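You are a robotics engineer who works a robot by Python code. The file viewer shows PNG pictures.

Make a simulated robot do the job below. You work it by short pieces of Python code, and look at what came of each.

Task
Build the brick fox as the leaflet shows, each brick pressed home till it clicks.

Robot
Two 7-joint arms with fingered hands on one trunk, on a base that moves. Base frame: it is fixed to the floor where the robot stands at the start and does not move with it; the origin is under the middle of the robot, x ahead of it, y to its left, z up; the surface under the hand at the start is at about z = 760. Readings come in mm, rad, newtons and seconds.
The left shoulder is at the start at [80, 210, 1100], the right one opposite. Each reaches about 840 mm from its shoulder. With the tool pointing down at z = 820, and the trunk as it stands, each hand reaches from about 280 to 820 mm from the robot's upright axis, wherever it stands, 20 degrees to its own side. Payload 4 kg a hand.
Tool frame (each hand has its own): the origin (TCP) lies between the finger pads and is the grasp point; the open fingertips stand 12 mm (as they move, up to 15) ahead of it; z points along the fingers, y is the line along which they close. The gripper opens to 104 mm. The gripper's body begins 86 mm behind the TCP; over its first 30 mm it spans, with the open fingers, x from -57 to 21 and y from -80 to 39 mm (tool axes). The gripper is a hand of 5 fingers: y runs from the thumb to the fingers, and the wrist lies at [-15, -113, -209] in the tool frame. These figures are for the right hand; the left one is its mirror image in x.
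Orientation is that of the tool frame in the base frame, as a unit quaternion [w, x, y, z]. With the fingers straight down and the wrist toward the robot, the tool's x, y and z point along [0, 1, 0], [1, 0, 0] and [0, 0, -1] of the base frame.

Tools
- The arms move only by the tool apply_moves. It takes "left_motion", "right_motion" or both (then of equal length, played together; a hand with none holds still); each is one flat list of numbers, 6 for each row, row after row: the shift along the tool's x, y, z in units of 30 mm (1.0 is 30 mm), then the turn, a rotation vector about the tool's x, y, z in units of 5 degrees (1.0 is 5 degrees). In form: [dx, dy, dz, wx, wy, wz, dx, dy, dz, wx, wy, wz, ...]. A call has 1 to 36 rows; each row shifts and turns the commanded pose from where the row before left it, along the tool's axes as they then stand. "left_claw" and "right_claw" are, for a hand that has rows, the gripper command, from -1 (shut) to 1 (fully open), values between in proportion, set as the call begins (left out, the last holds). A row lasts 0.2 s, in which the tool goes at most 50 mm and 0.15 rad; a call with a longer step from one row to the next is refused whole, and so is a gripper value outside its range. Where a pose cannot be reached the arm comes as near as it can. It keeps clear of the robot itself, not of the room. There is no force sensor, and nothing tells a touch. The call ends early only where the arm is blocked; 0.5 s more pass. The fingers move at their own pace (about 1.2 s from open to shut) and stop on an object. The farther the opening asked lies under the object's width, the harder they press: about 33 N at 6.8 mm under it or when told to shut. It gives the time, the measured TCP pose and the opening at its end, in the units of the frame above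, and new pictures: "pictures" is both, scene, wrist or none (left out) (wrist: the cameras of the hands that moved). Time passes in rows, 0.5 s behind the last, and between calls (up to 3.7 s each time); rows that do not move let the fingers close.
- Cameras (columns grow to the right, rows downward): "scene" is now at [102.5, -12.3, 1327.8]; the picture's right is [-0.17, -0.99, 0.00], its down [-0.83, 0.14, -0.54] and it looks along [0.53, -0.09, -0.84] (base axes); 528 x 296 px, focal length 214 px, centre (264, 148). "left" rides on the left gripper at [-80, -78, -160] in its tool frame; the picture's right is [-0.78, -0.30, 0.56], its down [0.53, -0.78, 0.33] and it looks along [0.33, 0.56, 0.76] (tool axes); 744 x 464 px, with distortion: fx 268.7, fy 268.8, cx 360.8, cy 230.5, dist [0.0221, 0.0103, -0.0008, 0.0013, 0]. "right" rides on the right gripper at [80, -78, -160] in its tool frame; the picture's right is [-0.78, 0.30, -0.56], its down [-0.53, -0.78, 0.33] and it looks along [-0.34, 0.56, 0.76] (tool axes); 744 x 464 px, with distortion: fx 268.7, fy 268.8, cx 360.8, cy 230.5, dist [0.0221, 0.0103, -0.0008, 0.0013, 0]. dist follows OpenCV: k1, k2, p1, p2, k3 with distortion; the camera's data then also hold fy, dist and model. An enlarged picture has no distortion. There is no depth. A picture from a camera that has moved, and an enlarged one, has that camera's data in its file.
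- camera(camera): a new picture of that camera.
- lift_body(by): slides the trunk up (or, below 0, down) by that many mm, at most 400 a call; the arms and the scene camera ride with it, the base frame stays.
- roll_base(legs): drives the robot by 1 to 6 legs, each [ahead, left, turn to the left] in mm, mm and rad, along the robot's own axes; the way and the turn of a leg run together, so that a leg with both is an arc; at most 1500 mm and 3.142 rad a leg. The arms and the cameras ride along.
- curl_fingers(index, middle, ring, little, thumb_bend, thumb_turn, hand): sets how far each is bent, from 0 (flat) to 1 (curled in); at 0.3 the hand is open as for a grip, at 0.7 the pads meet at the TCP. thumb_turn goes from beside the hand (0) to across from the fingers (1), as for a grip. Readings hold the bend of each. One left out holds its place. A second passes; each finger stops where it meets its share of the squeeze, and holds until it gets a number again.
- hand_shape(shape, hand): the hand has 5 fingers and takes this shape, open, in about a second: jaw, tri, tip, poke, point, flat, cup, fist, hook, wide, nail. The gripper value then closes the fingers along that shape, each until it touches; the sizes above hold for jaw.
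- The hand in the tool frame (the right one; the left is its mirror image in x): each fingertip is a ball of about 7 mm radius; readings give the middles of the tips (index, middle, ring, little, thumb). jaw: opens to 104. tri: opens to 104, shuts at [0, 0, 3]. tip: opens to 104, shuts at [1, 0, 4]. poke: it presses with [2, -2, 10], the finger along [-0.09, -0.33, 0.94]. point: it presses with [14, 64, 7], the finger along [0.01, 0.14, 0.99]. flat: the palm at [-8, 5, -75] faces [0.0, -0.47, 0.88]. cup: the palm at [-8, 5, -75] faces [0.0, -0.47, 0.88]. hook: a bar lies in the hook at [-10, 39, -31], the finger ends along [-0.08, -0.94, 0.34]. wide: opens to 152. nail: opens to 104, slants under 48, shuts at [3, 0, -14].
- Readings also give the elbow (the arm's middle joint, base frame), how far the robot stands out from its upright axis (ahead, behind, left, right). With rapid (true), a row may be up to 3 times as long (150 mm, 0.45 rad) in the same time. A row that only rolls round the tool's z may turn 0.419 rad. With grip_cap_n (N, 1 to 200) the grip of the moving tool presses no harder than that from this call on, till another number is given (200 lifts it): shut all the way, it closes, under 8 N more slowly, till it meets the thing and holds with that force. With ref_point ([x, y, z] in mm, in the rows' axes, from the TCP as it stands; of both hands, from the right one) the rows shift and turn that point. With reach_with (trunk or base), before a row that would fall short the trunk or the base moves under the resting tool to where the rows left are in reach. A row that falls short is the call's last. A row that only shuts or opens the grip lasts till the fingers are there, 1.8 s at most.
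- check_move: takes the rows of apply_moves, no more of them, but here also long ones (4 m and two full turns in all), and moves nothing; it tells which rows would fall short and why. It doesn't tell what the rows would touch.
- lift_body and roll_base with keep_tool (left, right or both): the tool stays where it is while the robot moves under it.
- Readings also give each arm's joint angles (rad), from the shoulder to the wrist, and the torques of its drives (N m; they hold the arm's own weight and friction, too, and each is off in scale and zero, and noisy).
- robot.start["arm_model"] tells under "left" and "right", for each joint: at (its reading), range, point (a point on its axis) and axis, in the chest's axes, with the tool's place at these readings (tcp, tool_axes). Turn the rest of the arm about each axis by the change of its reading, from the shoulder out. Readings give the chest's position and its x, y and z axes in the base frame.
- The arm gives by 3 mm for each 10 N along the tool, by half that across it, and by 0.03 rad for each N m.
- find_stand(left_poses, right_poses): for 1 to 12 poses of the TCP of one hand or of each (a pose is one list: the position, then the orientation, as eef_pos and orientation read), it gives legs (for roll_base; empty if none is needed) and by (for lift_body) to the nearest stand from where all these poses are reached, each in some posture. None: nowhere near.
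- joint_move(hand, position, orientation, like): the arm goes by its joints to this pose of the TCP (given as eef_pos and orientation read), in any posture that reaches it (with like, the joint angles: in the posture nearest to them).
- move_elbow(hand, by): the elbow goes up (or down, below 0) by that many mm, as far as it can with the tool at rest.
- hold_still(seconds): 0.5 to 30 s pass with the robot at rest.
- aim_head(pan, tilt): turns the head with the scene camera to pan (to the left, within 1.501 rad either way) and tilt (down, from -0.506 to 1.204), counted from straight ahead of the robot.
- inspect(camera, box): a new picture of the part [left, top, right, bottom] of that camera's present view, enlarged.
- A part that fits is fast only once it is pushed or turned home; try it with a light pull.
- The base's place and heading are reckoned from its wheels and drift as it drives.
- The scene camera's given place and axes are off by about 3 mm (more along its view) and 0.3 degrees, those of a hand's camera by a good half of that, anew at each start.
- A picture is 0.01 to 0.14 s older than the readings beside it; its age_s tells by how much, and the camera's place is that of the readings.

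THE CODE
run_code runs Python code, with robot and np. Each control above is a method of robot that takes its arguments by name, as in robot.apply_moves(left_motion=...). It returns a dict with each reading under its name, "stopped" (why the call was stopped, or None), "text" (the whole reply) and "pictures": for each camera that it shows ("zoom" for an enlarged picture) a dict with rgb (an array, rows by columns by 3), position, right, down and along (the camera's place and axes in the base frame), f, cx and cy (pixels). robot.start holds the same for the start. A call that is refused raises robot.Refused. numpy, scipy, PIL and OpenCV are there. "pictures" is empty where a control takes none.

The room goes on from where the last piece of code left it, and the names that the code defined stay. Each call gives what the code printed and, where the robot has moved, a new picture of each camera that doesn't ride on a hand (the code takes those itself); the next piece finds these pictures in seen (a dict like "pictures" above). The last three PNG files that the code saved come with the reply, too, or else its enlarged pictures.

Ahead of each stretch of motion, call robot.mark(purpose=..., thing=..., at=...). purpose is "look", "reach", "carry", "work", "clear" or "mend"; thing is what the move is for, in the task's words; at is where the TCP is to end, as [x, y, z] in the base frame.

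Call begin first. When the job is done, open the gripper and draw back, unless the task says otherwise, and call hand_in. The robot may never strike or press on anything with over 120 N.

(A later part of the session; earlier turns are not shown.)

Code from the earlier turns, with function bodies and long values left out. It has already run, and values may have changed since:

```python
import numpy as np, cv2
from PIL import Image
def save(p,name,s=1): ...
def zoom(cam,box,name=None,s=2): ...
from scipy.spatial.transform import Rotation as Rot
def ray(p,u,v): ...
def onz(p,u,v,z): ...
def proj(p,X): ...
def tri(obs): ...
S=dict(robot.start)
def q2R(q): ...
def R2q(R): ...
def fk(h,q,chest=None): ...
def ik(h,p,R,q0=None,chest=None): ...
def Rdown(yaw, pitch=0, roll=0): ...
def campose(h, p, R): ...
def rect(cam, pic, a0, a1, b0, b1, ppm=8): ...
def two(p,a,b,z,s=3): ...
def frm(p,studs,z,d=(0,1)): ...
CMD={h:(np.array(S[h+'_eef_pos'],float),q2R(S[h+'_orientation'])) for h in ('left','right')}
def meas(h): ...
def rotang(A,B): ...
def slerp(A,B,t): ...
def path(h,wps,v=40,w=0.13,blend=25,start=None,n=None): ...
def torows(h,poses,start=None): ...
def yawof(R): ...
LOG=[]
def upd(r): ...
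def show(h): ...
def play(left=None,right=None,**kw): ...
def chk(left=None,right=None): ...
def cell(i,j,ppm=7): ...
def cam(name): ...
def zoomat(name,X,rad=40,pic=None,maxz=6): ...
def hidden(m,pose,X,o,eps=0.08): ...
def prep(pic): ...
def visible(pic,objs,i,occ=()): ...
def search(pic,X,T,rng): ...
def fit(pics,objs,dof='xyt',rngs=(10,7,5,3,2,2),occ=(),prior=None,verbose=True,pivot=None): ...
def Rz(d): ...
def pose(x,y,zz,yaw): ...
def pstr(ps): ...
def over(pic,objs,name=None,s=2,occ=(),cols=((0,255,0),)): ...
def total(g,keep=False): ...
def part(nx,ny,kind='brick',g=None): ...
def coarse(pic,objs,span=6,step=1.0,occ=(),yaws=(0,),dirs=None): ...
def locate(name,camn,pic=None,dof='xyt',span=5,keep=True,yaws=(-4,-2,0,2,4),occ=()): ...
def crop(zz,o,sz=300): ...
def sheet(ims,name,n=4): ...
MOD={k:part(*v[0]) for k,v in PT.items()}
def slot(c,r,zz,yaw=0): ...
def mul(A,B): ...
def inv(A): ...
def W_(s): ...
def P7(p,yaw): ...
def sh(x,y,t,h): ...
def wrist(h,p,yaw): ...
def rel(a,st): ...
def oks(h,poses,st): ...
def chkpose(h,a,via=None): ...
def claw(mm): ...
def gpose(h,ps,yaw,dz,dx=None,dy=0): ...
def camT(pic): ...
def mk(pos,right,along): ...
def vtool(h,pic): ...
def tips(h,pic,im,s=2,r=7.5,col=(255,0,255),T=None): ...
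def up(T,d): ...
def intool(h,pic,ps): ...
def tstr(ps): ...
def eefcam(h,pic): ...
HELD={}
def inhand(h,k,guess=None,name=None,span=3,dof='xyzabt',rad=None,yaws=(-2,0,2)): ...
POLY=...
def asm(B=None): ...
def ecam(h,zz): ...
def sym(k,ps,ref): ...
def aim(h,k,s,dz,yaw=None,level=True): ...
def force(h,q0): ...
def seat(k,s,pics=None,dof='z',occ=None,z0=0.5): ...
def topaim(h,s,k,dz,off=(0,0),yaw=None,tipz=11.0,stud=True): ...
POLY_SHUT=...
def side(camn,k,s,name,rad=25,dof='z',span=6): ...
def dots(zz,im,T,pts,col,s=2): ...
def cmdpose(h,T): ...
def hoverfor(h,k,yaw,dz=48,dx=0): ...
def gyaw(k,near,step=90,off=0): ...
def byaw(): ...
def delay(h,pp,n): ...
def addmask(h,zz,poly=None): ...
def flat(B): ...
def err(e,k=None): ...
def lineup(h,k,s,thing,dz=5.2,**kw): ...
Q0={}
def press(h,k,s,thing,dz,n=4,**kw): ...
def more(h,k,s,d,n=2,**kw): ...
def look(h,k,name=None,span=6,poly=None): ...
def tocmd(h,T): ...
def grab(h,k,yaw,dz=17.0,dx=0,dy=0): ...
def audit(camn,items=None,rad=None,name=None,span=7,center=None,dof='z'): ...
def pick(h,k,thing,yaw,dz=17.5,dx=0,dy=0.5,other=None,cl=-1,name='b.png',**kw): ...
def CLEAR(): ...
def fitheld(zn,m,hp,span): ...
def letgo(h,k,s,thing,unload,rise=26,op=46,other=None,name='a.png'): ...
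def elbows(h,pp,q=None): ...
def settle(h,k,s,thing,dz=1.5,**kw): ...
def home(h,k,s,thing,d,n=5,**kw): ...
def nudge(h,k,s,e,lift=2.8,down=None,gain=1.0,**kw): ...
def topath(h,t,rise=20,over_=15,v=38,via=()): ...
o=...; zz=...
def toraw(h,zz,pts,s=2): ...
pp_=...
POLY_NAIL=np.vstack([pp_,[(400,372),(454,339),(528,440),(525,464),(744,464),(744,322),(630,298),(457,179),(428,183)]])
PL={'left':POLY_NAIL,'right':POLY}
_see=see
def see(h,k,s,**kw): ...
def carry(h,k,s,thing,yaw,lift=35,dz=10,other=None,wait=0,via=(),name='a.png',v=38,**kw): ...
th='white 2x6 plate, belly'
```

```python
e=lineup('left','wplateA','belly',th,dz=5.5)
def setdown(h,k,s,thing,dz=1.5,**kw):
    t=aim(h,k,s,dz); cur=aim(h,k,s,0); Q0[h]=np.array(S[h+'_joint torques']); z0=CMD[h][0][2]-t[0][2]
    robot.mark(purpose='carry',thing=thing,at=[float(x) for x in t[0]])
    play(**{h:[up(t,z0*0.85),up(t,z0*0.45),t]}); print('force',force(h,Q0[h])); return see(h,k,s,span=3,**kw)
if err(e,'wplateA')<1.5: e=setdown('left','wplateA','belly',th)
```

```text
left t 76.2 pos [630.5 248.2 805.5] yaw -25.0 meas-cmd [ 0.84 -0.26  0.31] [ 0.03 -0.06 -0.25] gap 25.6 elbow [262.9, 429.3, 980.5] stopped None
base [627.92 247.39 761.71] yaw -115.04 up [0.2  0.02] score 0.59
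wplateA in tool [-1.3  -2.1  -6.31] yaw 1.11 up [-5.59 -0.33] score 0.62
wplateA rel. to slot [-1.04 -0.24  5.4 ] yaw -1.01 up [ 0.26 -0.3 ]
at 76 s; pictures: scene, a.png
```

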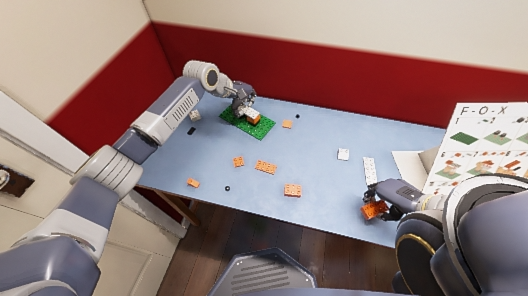

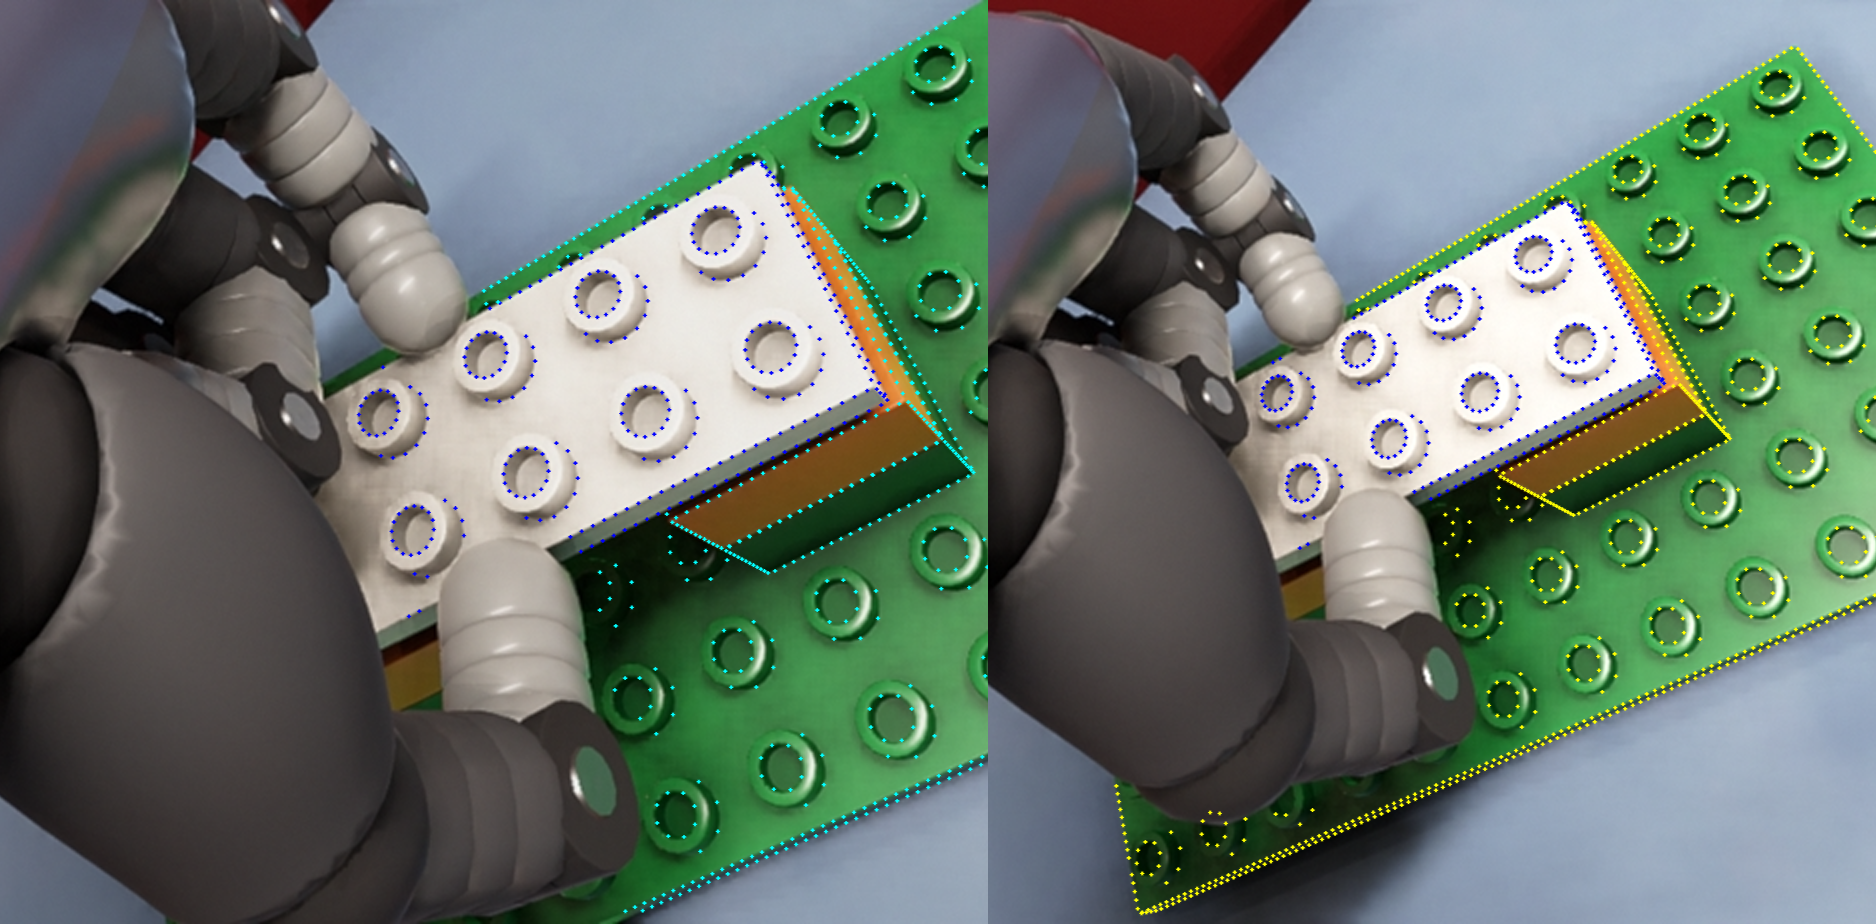

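```python
e=setdown('left','wplateA','belly',th,dz=1.5); audit('scene',[('wplateA','belly')],dof='xyzt',name='b.png');
```

```text
left t 77.0 pos [630.9 249.2 803.1] yaw -24.0 meas-cmd [1.52 1.76 1.83] [ 0.11  0.11 -0.3 ] gap 25.6 elbow [259.6, 430.7, 980.6] stopped None
force (array([-1.35,  1.18,  4.23]), np.float64(3.0))
base [628.69 249.48 761.03] yaw -115.15 up [ 0.44 -0.  ] score 0.59
wplateA in tool [-1.33 -2.06 -6.41] yaw 1.20 up [-5.24 -0.46] score 0.61
wplateA rel. to slot [ 0.2  -0.19  3.81] yaw -0.03 up [-0.27 -0.17]
scene base [630.6  251.35 756.59] yaw -114.91 up [0. 0.] 0.52
seat wplateA [ 0.84 -0.92  5.33] yaw 0.03 up [0. 0.] score 0.44
at 77 s; pictures: scene, a.png, b.png
```

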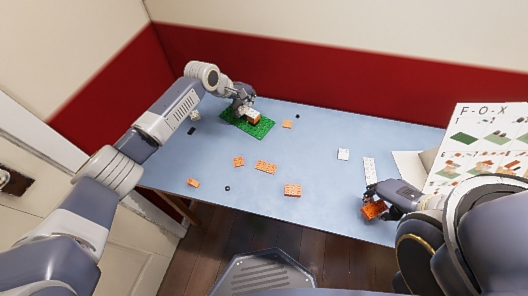

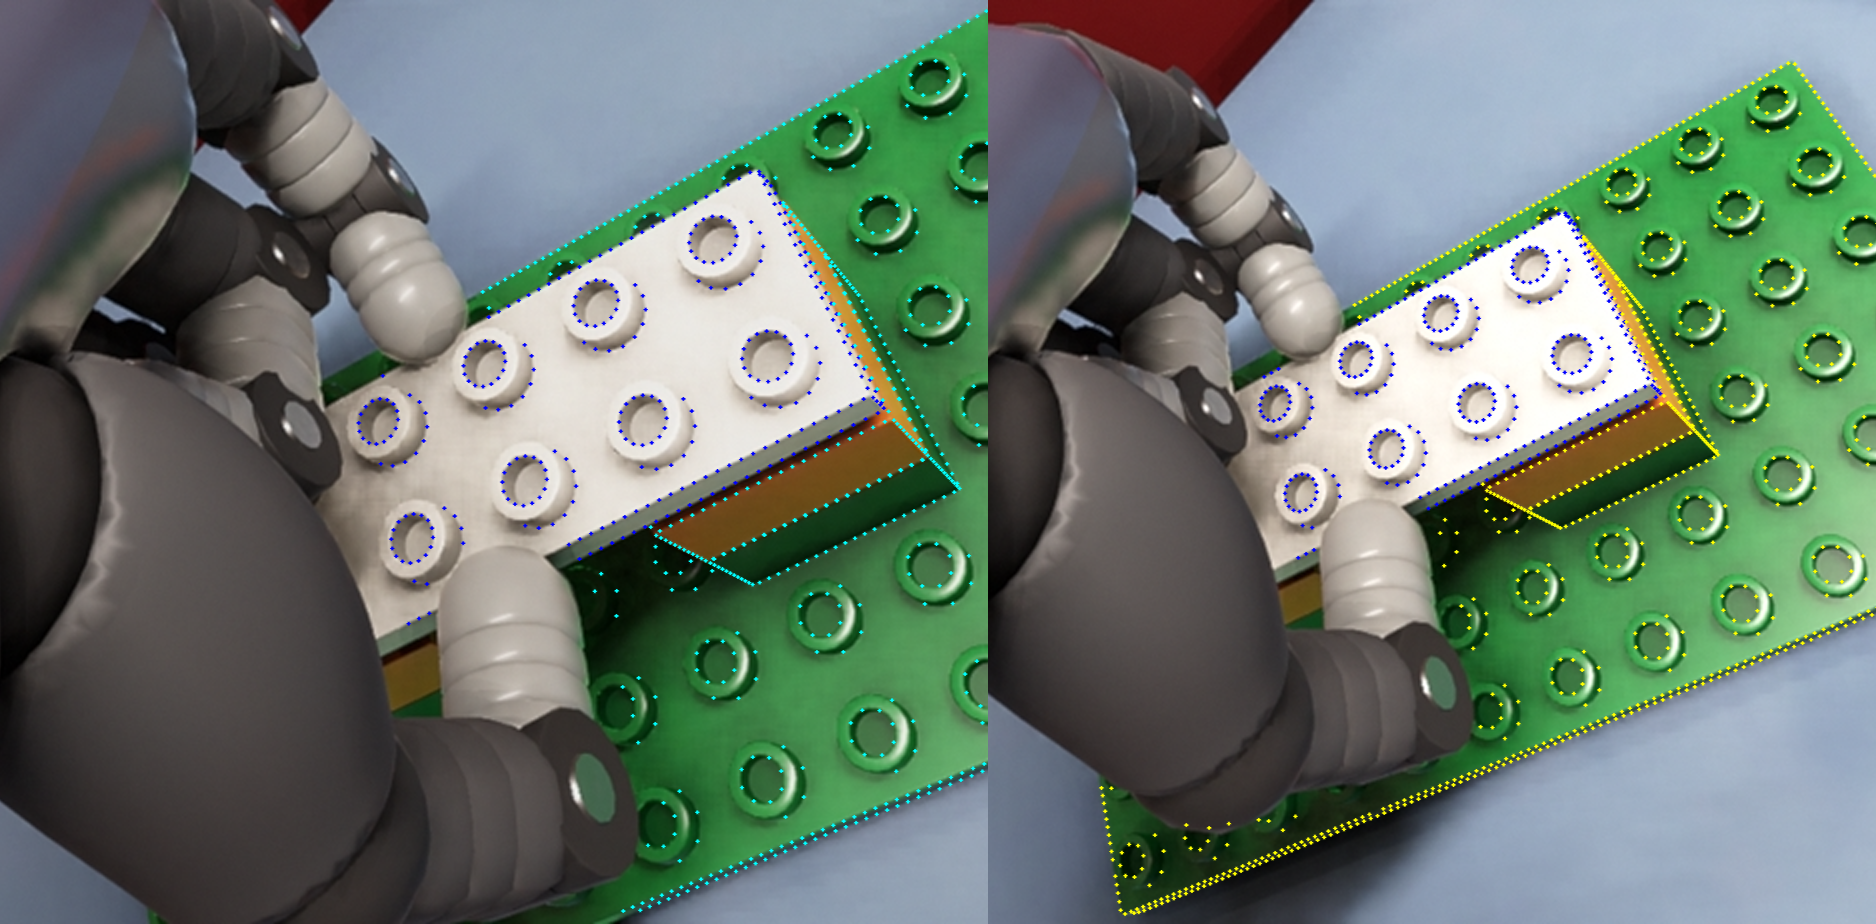

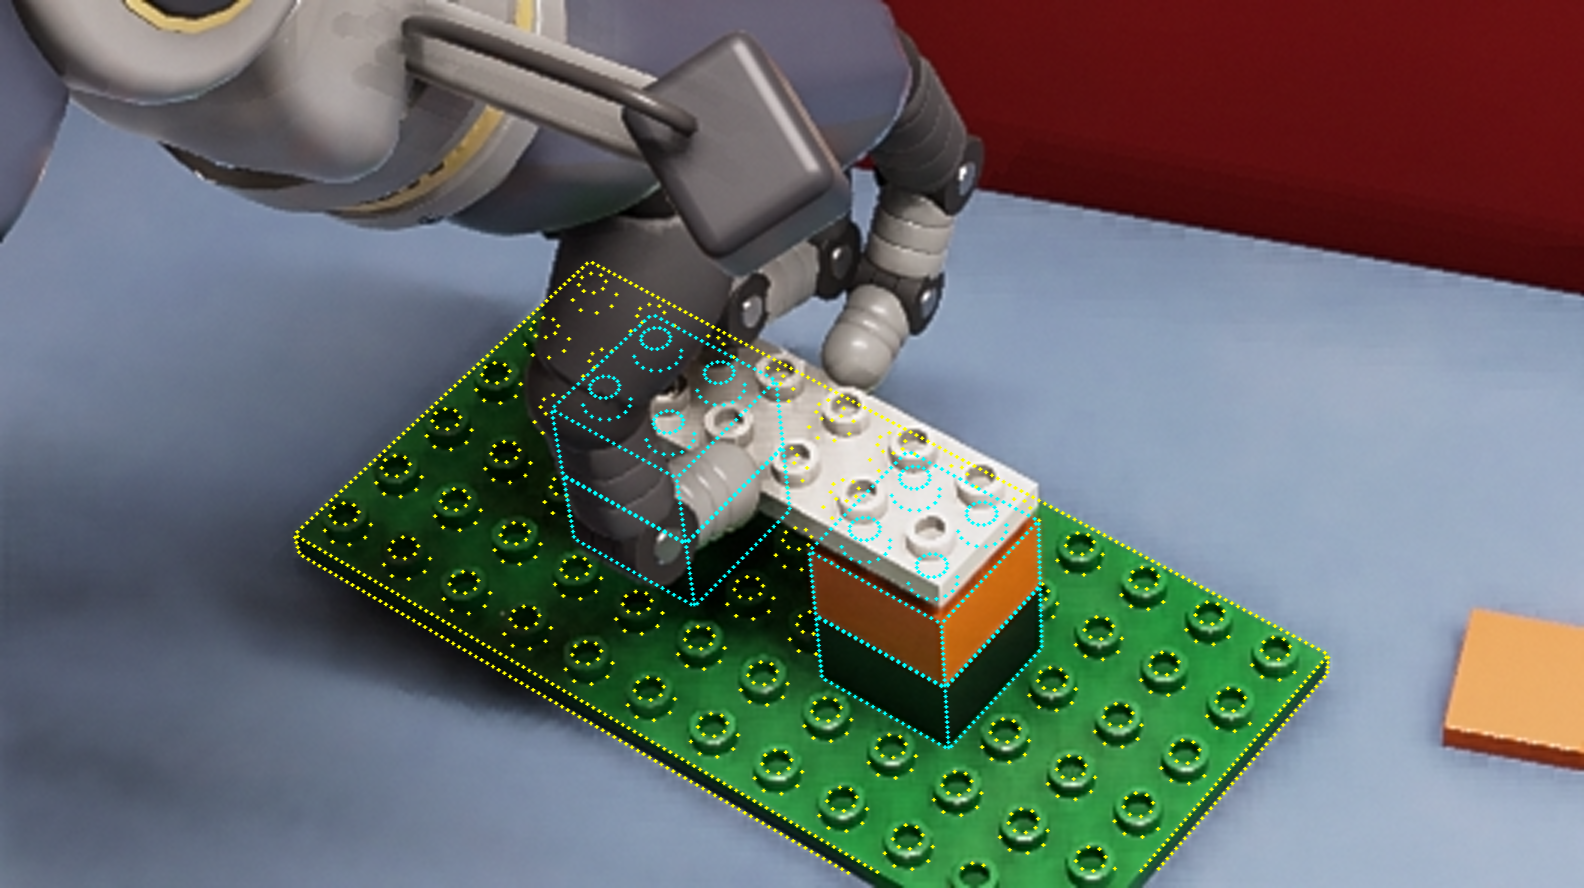

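```python
home('left','wplateA','belly',th,5,n=3); print(S['left_fingertips'])
```

```text
left t 77.9 pos [629.8 247.5 799.6] yaw -24.0 meas-cmd [0.42 0.06 3.33] [ 0.11  0.11 -0.3 ] gap 26.9 elbow [261.8, 429.0, 978.1] stopped None
force (array([-2.08,  1.88,  6.33]), np.float64(4.4))
base [628.06 247.99 761.57] yaw -115.21 up [ 0.47 -0.  ] score 0.60
wplateA in tool [ -1.3   -1.73 -10.16] yaw 1.24 up [-5.41 -1.69] score 0.61
wplateA rel. to slot [ 0.19 -0.18  3.49] yaw -0.01 up [-0.06 -1.43]
seat wplateA [ 0.01 -0.02  2.62] yaw 0.00 up [ 0. -0.] score 0.43
[[-2.3, 19.8, -14.0], [9.1, -2.3, -56.7], [24.4, -4.4, -63.3], [37.0, -6.2, -69.4], [-1.1, -22.3, -15.5]]
at 78 s; pictures: scene, a.png
```

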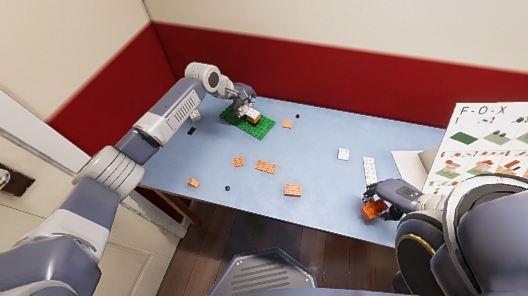

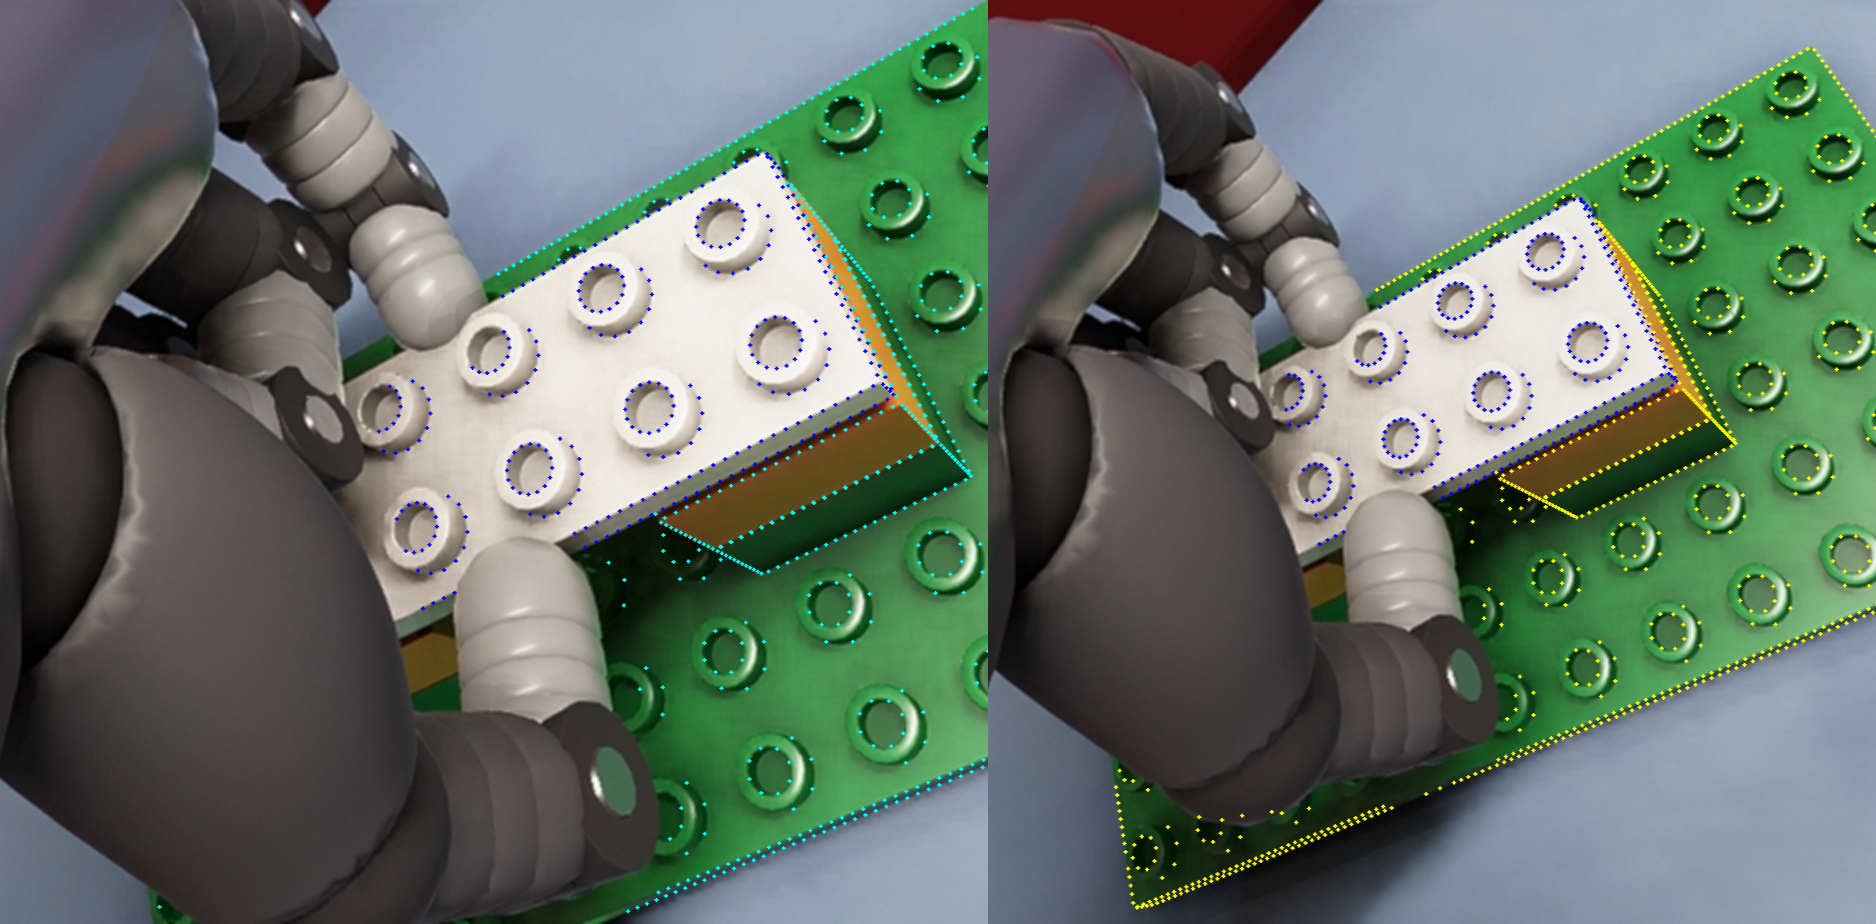

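```python
def overtop(h,k,s,thing,off=(0,0),shape='tri',gapz=6.0,cap=33):
    t=topaim(h,s,k,gapz,off); robot.mark(purpose='work',thing=thing,at=[float(x) for x in t[0]])
    if shape: upd(robot.hand_shape(shape=shape,hand=h))
    pp=path(h,[t],n=3); play(**{h:pp+[t]*(3 if shape else 1),h+'_claw':-1},grip_cap_n=cap); print(S[h+'_fingertips']); PL[h]=POLY_SHUT; Q0[h]=np.array(S[h+'_joint torques'])
robot.mark(purpose='clear',thing=th,at=[float(x) for x in up(CMD['left'],50)[0]])
t=(CMD['left'][0]+[0,0,52],Rdown(byaw()+90))
play(left=[up(CMD['left'],1)]*2+path('left',[up(CMD['left'],20),t],n=4),left_claw=claw(44))
e=see('left','wplateA','belly',held=False); e=seat('wplateA','belly',dof='xyzabt')
```

```text
left t 79.6 pos [629.  247.2 848.3] yaw -25.1 meas-cmd [-0.38 -0.24  0.03] [-0.13 -0.22  0.15] gap 44.0 elbow [265.8, 437.9, 999.3] stopped None
base [627.8  248.05 760.75] yaw -115.03 up [0.12 0.03] score 0.60
seat wplateA [ 0.   -0.01  3.06] yaw -0.00 up [-0.  0.] score 0.45
seat wplateA [ 0.14 -0.12  3.66] yaw -0.04 up [-0.12 -1.34] score 0.68
at 80 s; pictures: scene, a.png
```

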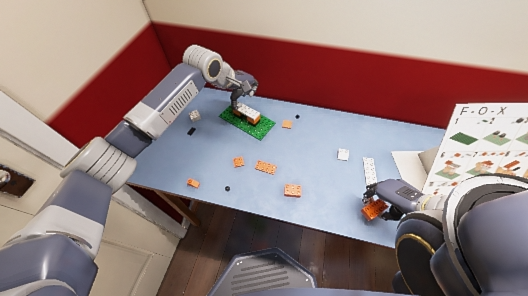

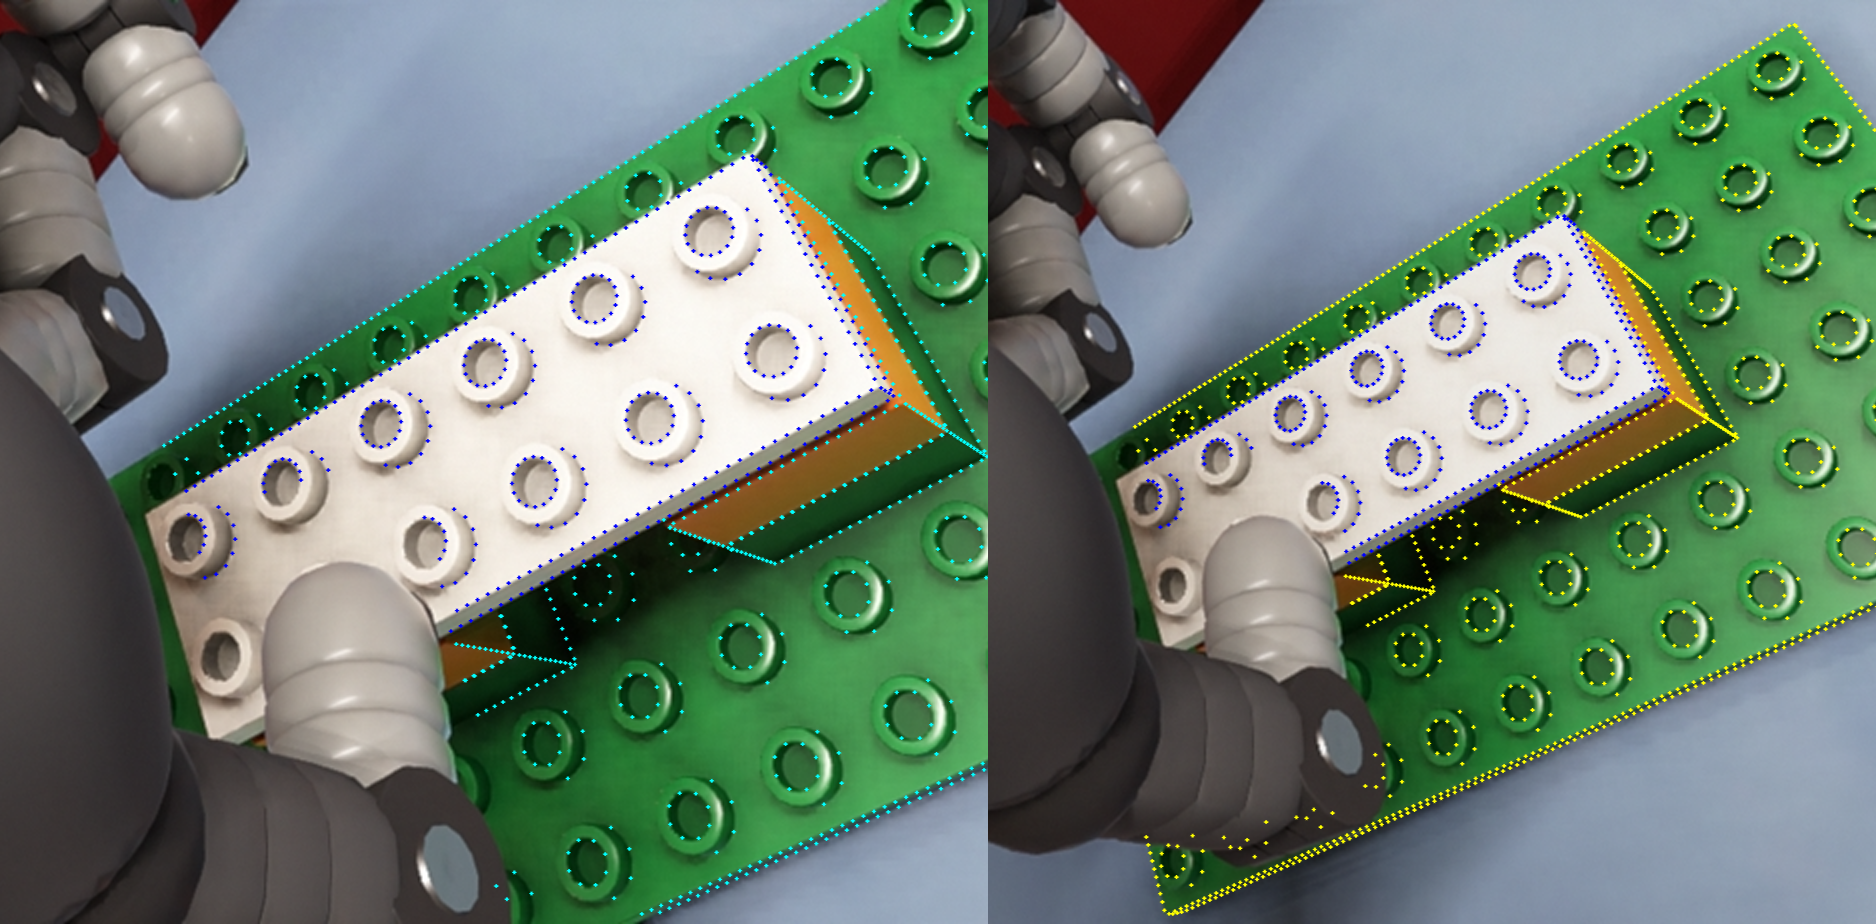

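```python
overtop('left','wplateA','belly',th,gapz=9)
def push(h,k,s,d,n=5,dof='zab',name='a.png'):
    robot.mark(purpose='work',thing=th,at=[float(x) for x in W_(s)[0]+[0,0,MOD[k]['h']+12]])
    play(**{h:path(h,[up(CMD[h],-d)],n=n)}); print('force',force(h,Q0[h])); see(h,k,s,span=4,held=False,name=name); return seat(k,s,dof=dof)
push('left','wplateA','belly',27,n=7); audit('scene',[('wplateA','belly')],dof='zab');
```

```text
left t 82.4 pos [628.8 249.1 837.2] yaw -25.2 meas-cmd [0.46 0.76 1.08] [ 0.16 -0.04  0.05] gap 67.0 elbow [263.6, 438.5, 994.0] stopped None
[[-9.6, 54.9, 4.5], [9.7, 34.9, 3.7], [24.6, -7.4, -54.9], [37.5, -7.6, -61.8], [0.1, -32.6, 3.2]]
left t 84.6 pos [633.6 246.5 818.8] yaw -25.4 meas-cmd [ 5.26 -1.84  9.68] [-0.05 -0.98 -0.21] gap 49.7 elbow [265.0, 434.3, 986.1] stopped None
force (array([ 4.5 , -1.62, 16.74]), np.float64(20.0))
base [626.   249.12 760.84] yaw -114.99 up [ 0.23 -0.04] score 0.52
seat wplateA [ 0.   -0.01  1.52] yaw 0.00 up [-0.  0.] score 0.19
seat wplateA [ 0.   -0.01  1.77] yaw -0.00 up [-0.13 -0.82] score 0.23
scene base [627.6  252.02 756.56] yaw -114.90 up [0. 0.] 0.54
seat wplateA [0.   0.   1.27] yaw -0.00 up [-0.27 -0.66] score 0.27
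at 85 s; pictures: scene, a.png
```

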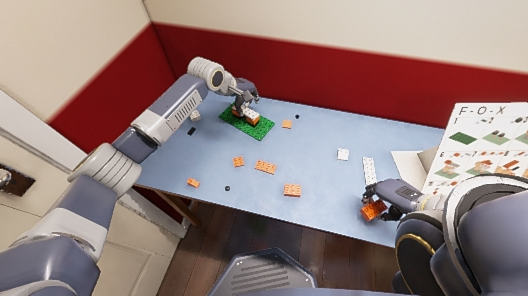

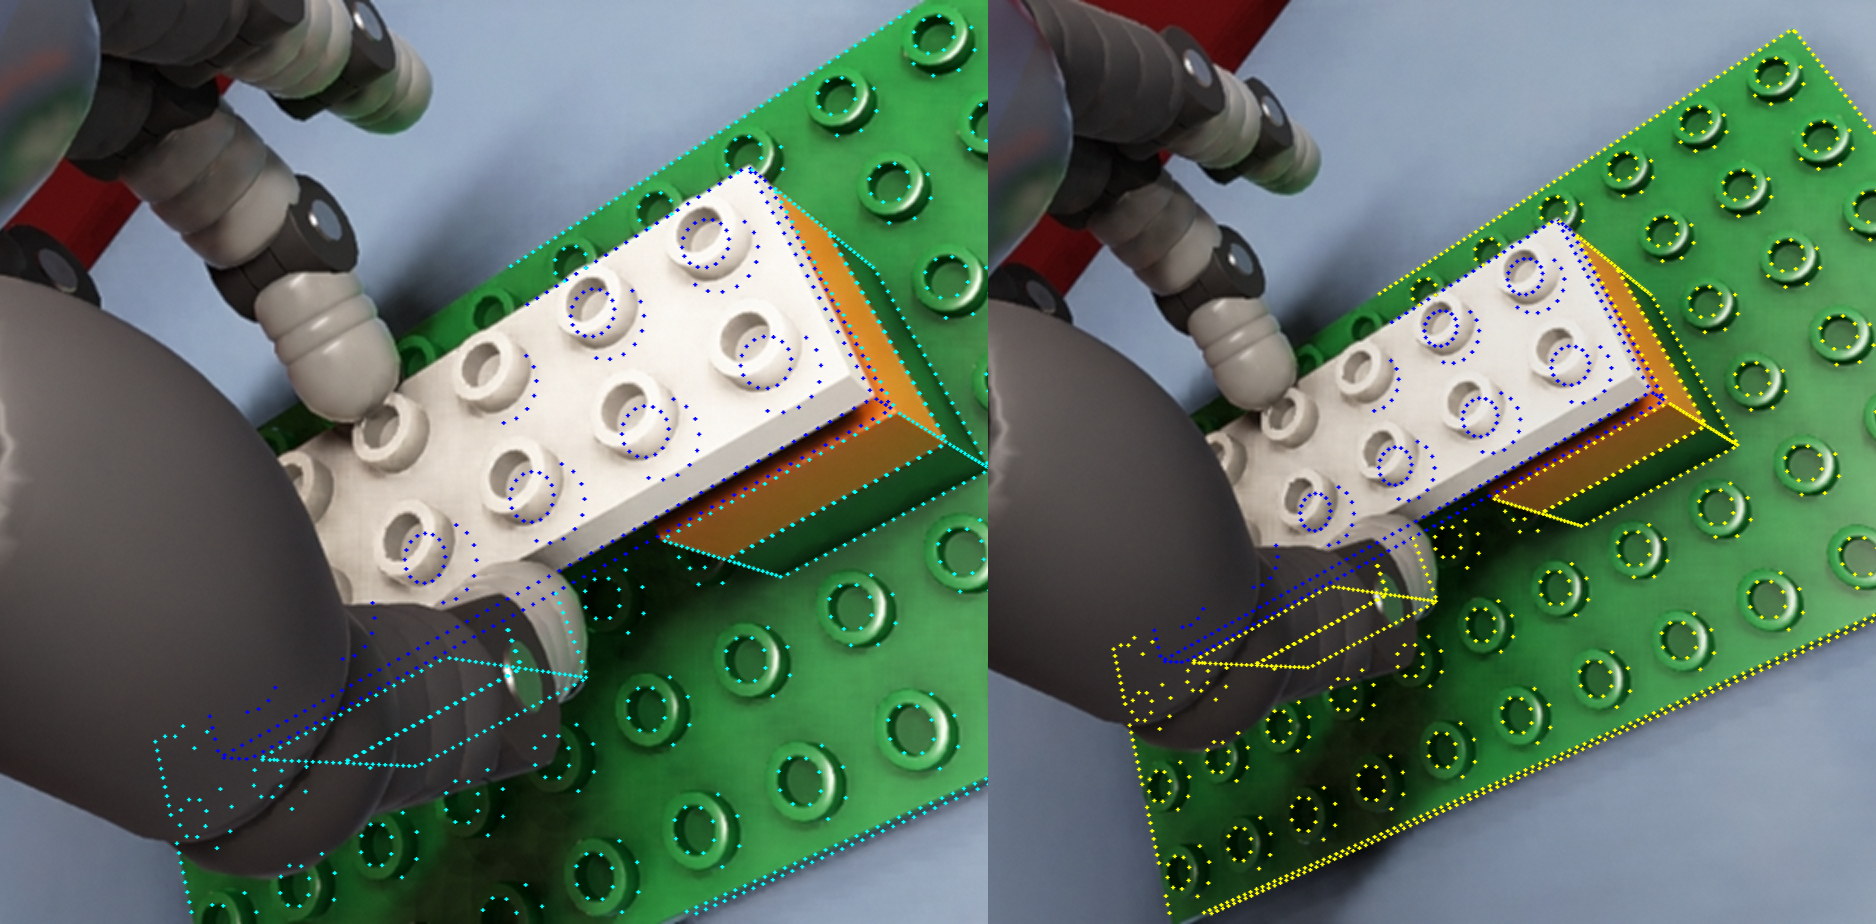

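```python
for L in LOG[-3:]: print(L['t'],L['left_shape'],L['left_fingertips'],L['left_bend'],L['left_finger_gap'])
T=W_('belly'); best=None
for a in (-5,-9,-13,-17):
    for z_ in (3,5):
        g=mul(T,(np.array([0,0,z_]),Rot.from_euler('x',a,degrees=True).as_matrix())); sc_,o=fitheld(see.zn,MOD['wplateA'],g,2)
        if best is None or sc_>best[0]: best=(sc_,o)
print(best[0],pstr(mul(inv(T),best[1][0][1]))); over(see.zn,best[1],'a.png',cols=[(0,0,255)])
save(zoomat('scene',T[0]+[0,0,10],50),'b.png',3)
```

```text
80.5 tri [[-7.8, 57.1, 2.7], [8.5, 55.3, 3.0], [24.6, -7.4, -54.9], [37.5, -7.6, -61.8], [-0.6, -58.8, 1.6]] [0.31, 0.34, 0.95, 0.96, 0.34, 0.98] 94.3
82.4 tri [[-9.6, 54.9, 4.5], [9.7, 34.9, 3.7], [24.6, -7.4, -54.9], [37.5, -7.6, -61.8], [0.1, -32.6, 3.2]] [0.32, 0.48, 0.95, 0.96, 0.48, 1.0] 67.0
84.6 tri [[-7.9, 48.7, 4.4], [8.5, 12.6, 0.9], [24.0, -6.9, -57.7], [36.9, -7.9, -64.3], [-0.3, -27.0, 3.2]] [0.37, 0.69, 0.97, 0.98, 0.54, 1.0] 49.7
0.5245387802029566 [ 0.19 -0.32  3.88] yaw -0.04 up [-0.07 12.24]
at 85 s; pictures: a.png, b.png
```

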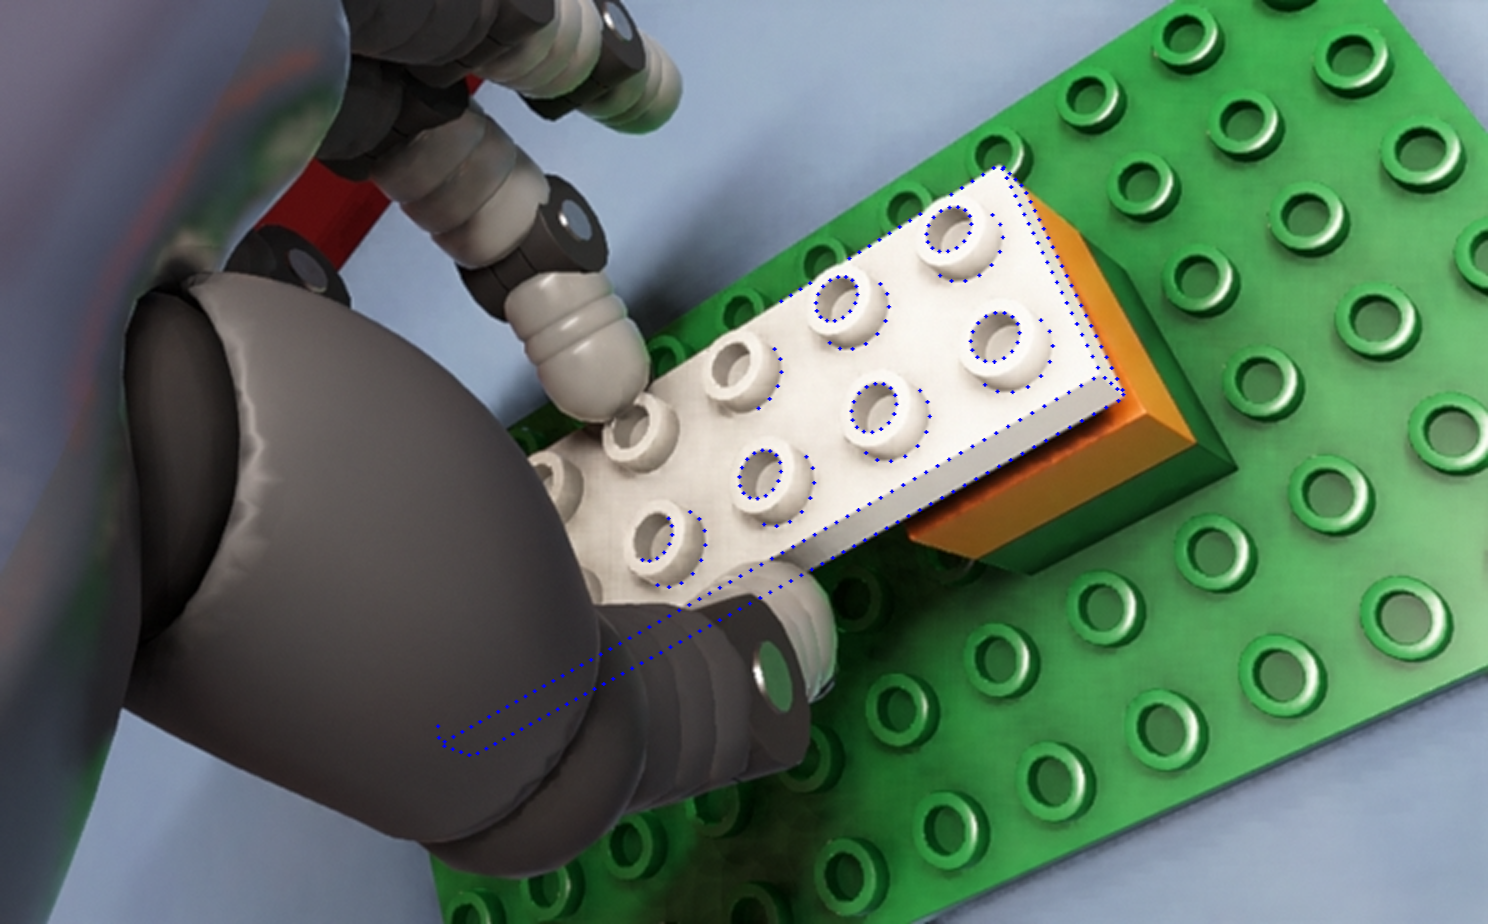

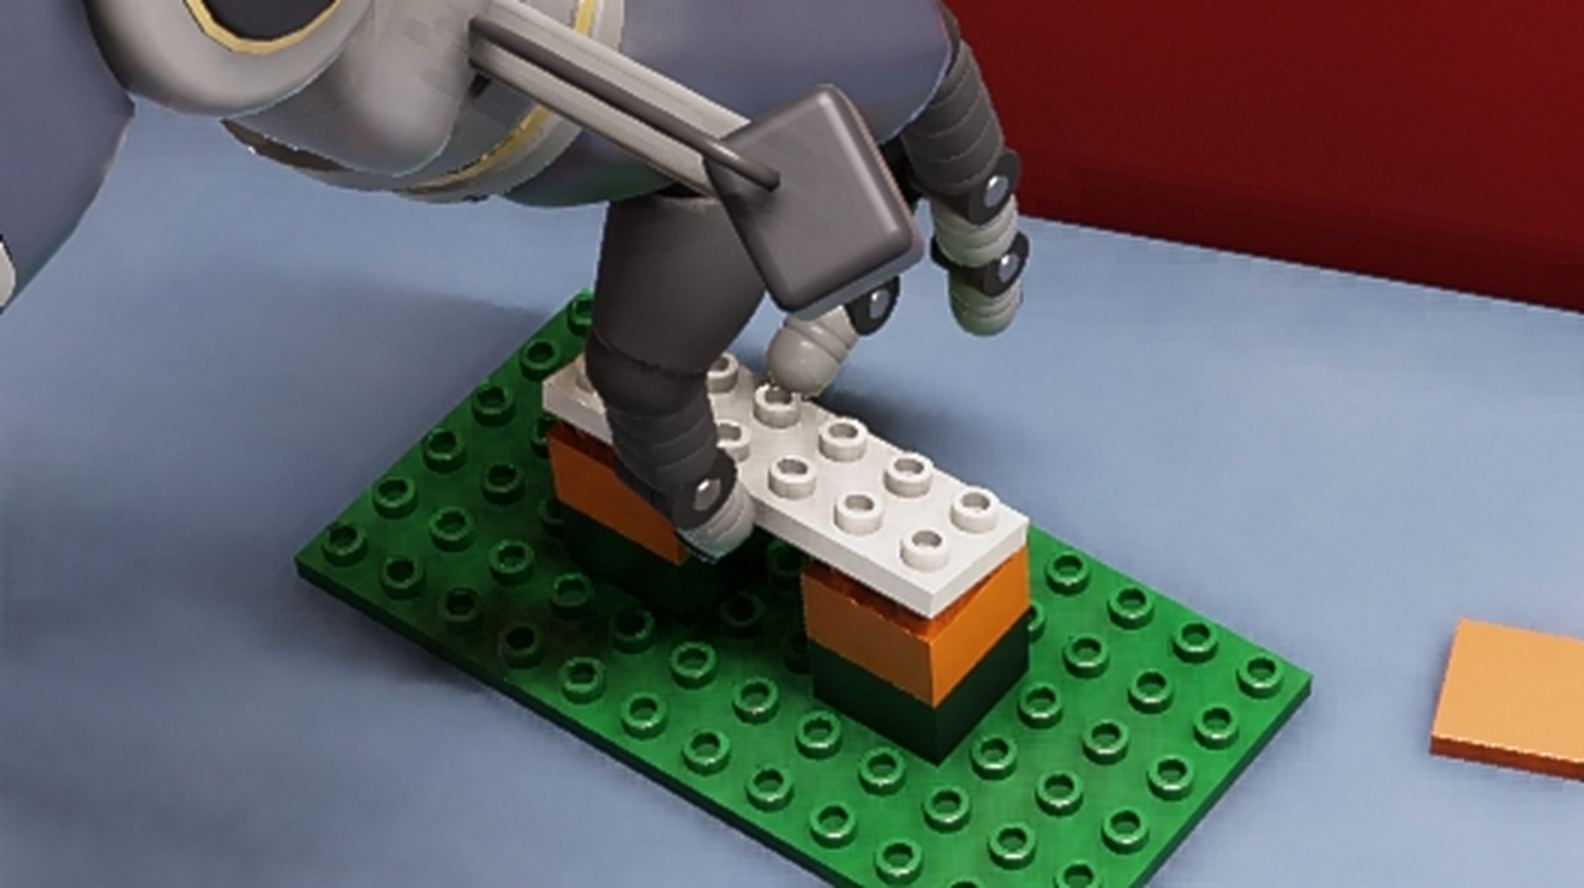

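```python
robot.mark(purpose='mend',thing=th,at=[float(x) for x in up(CMD['left'],36)[0]])
c=CMD['left']; play(left=[up(c,10),up(c,20),up(c,30),up(c,36)],left_claw=claw(52)); print(S['left_fingertips'],S['left_bend'])
PL['left']=POLY; see('left','wplateA','belly',span=5,held=False,name=None)
def tilted(k,s,name='a.png',angs=(0,-4,-8,-12)):
    T=W_(s); best=None
    for a in angs:
        for z_ in (1.5,4):
            g=mul(T,(np.array([0,0,z_]),Rot.from_euler('x',a,degrees=True).as_matrix())); sc_,o=fitheld(see.zn,MOD[k],g,2)
            if best is None or sc_>best[0]: best=(sc_,o)
    e=mul(inv(T),best[1][0][1]); print('%.2f'%best[0],pstr(e)); over(see.zn,best[1],name,cols=[(0,0,255)]); return e
tilted('wplateA','belly');
```

```text
left t 85.9 pos [628.8 248.4 844.3] yaw -25.3 meas-cmd [ 0.46  0.06 -0.82] [ 0.07  0.32 -0.11] gap 55.2 elbow [266.0, 438.2, 1000.8] stopped None
[[-7.6, 39.3, 3.9], [8.9, 32.2, 4.3], [23.3, -7.1, -55.9], [36.8, -8.7, -62.6], [0.0, -33.0, 3.8]] [0.45, 0.51, 0.95, 0.96, 0.5, 1.0]
base [622.27 250.54 762.08] yaw -114.90 up [0.35 0.01] score 0.54
seat wplateA [ 0.01 -0.01  2.07] yaw 0.00 up [0. 0.] score 0.29
0.69 [ 0.19 -0.28  3.78] yaw -0.01 up [-0.05 11.7 ]
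at 86 s; pictures: scene, a.png
```

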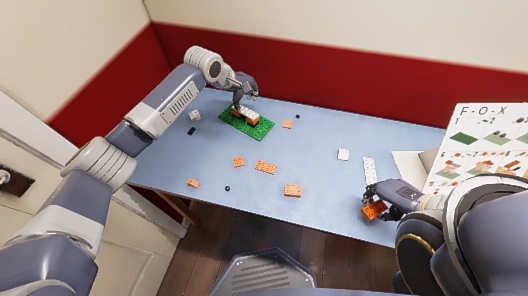

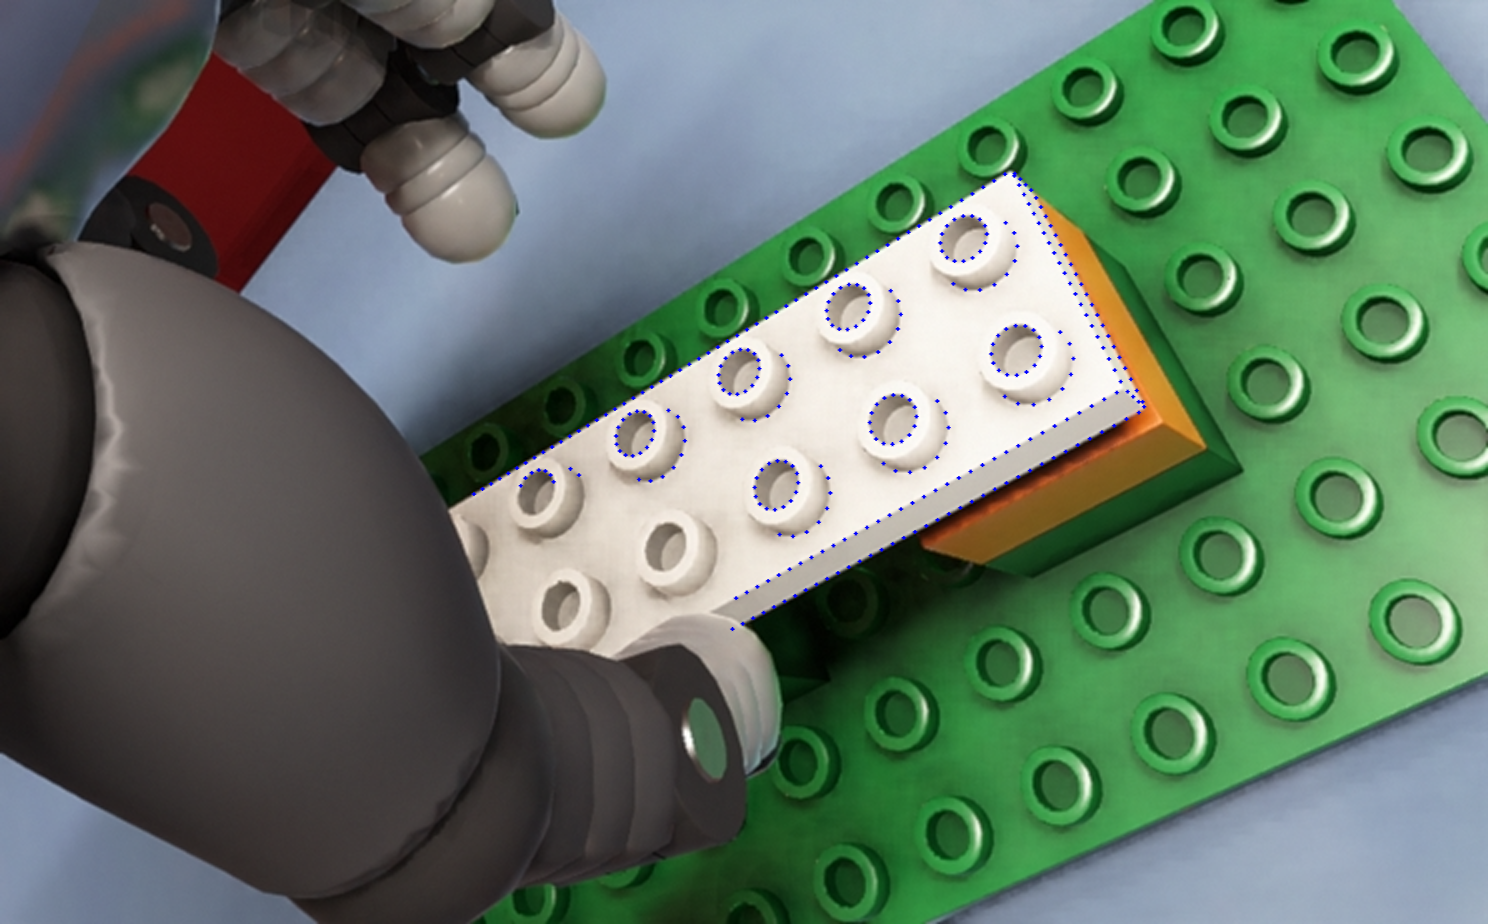

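```python
t=topaim('left','belly','wplateA',14,off=(0,-4))
play(left=[t,t],left_claw=-1); print(S['left_fingertips'],S['left_bend'])
def shut(h):
    for i in range(4):
        f=np.array(S[h+'_fingertips'])
        if max(f[0,1],f[1,1])<9 and f[4,1]>-9: return True
        play(**{h:[CMD[h]],h+'_claw':-1}); print(S[h+'_fingertips'])
    return False
print(shut('left'))
```

```text
left t 86.8 pos [619.7 252.  840.4] yaw -25.2 meas-cmd [ 1.03 -0.18 -2.92] [-0.22  0.13  0.05] gap 35.7 elbow [255.9, 447.2, 993.0] stopped None
[[-8.1, 24.7, 3.5], [9.4, 21.9, 4.0], [23.3, -7.1, -55.9], [36.8, -8.7, -62.6], [0.3, -26.1, 2.8]] [0.56, 0.59, 0.95, 0.96, 0.55, 1.0]
left t 87.9 pos [619.7 252.1 840.6] yaw -25.2 meas-cmd [ 1.03 -0.08 -2.72] [-0.22  0.13  0.05] gap 6.2 elbow [255.9, 447.2, 993.0] stopped None
[[-7.9, 4.9, 4.1], [8.4, 7.1, 4.0], [23.3, -7.1, -55.9], [36.8, -8.7, -62.6], [-0.6, -13.6, 3.0]]
left t 88.6 pos [619.6 252.1 840.5] yaw -25.2 meas-cmd [ 0.93 -0.08 -2.82] [-0.22  0.13  0.05] gap 0.0 elbow [255.9, 447.2, 993.0] stopped None
[[-8.7, 2.6, 3.9], [8.7, 2.8, 3.6], [23.3, -7.1, -55.9], [36.8, -8.7, -62.6], [0.0, -6.1, 3.5]]
True
at 89 s; pictures: scene
```

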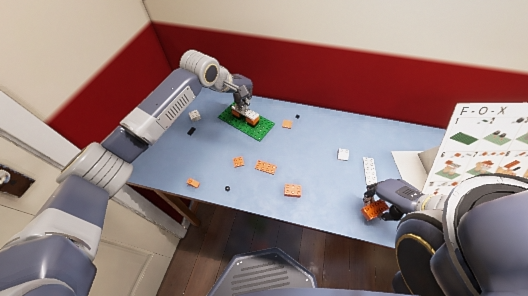

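```python
PL['left']=POLY_SHUT; Q0['left']=np.array(S['left_joint torques'])
see('left','wplateA','belly',span=3,held=False,name=None); print(mul(inv(W_('belly')),meas('left'))[0])
push('left','wplateA','belly',22,n=6,name='b.png'); tilted('wplateA','belly'); print(mul(inv(W_('belly')),meas('left'))[0],S['left_fingertips'])
```

```text
base [622.94 249.93 760.33] yaw -114.73 up [0.13 0.1 ] score 0.62
seat wplateA [ 0. -0.  1.] yaw 0.00 up [-0.  0.] score 0.27
[-0.37 -4.04 35.36]
left t 90.1 pos [620.5 251.5 828.3] yaw -25.2 meas-cmd [ 1.83 -0.68  6.98] [-0.48 -0.31  0.05] gap 0.0 elbow [252.6, 444.4, 985.3] stopped None
force (array([ 0.75,  0.23, 12.37]), np.float64(12.8))
base [623.35 249.8  761.52] yaw -114.73 up [0.19 0.08] score 0.61
seat wplateA [ 0.01 -0.01  3.23] yaw -0.00 up [-0.  0.] score 0.25
seat wplateA [ 0.01 -0.    2.04] yaw 0.01 up [0.08 4.22] score 0.59
0.64 [ 0.24 -0.4   2.8 ] yaw -0.01 up [-0.01  4.58]
[-0.17 -3.47 21.97] [[-8.3, -2.4, 1.2], [10.3, -8.1, -3.6], [25.3, -4.0, -64.8], [36.4, -6.4, -69.7], [0.4, 6.9, -2.9]]
at 90 s; pictures: scene, b.png, a.png
```

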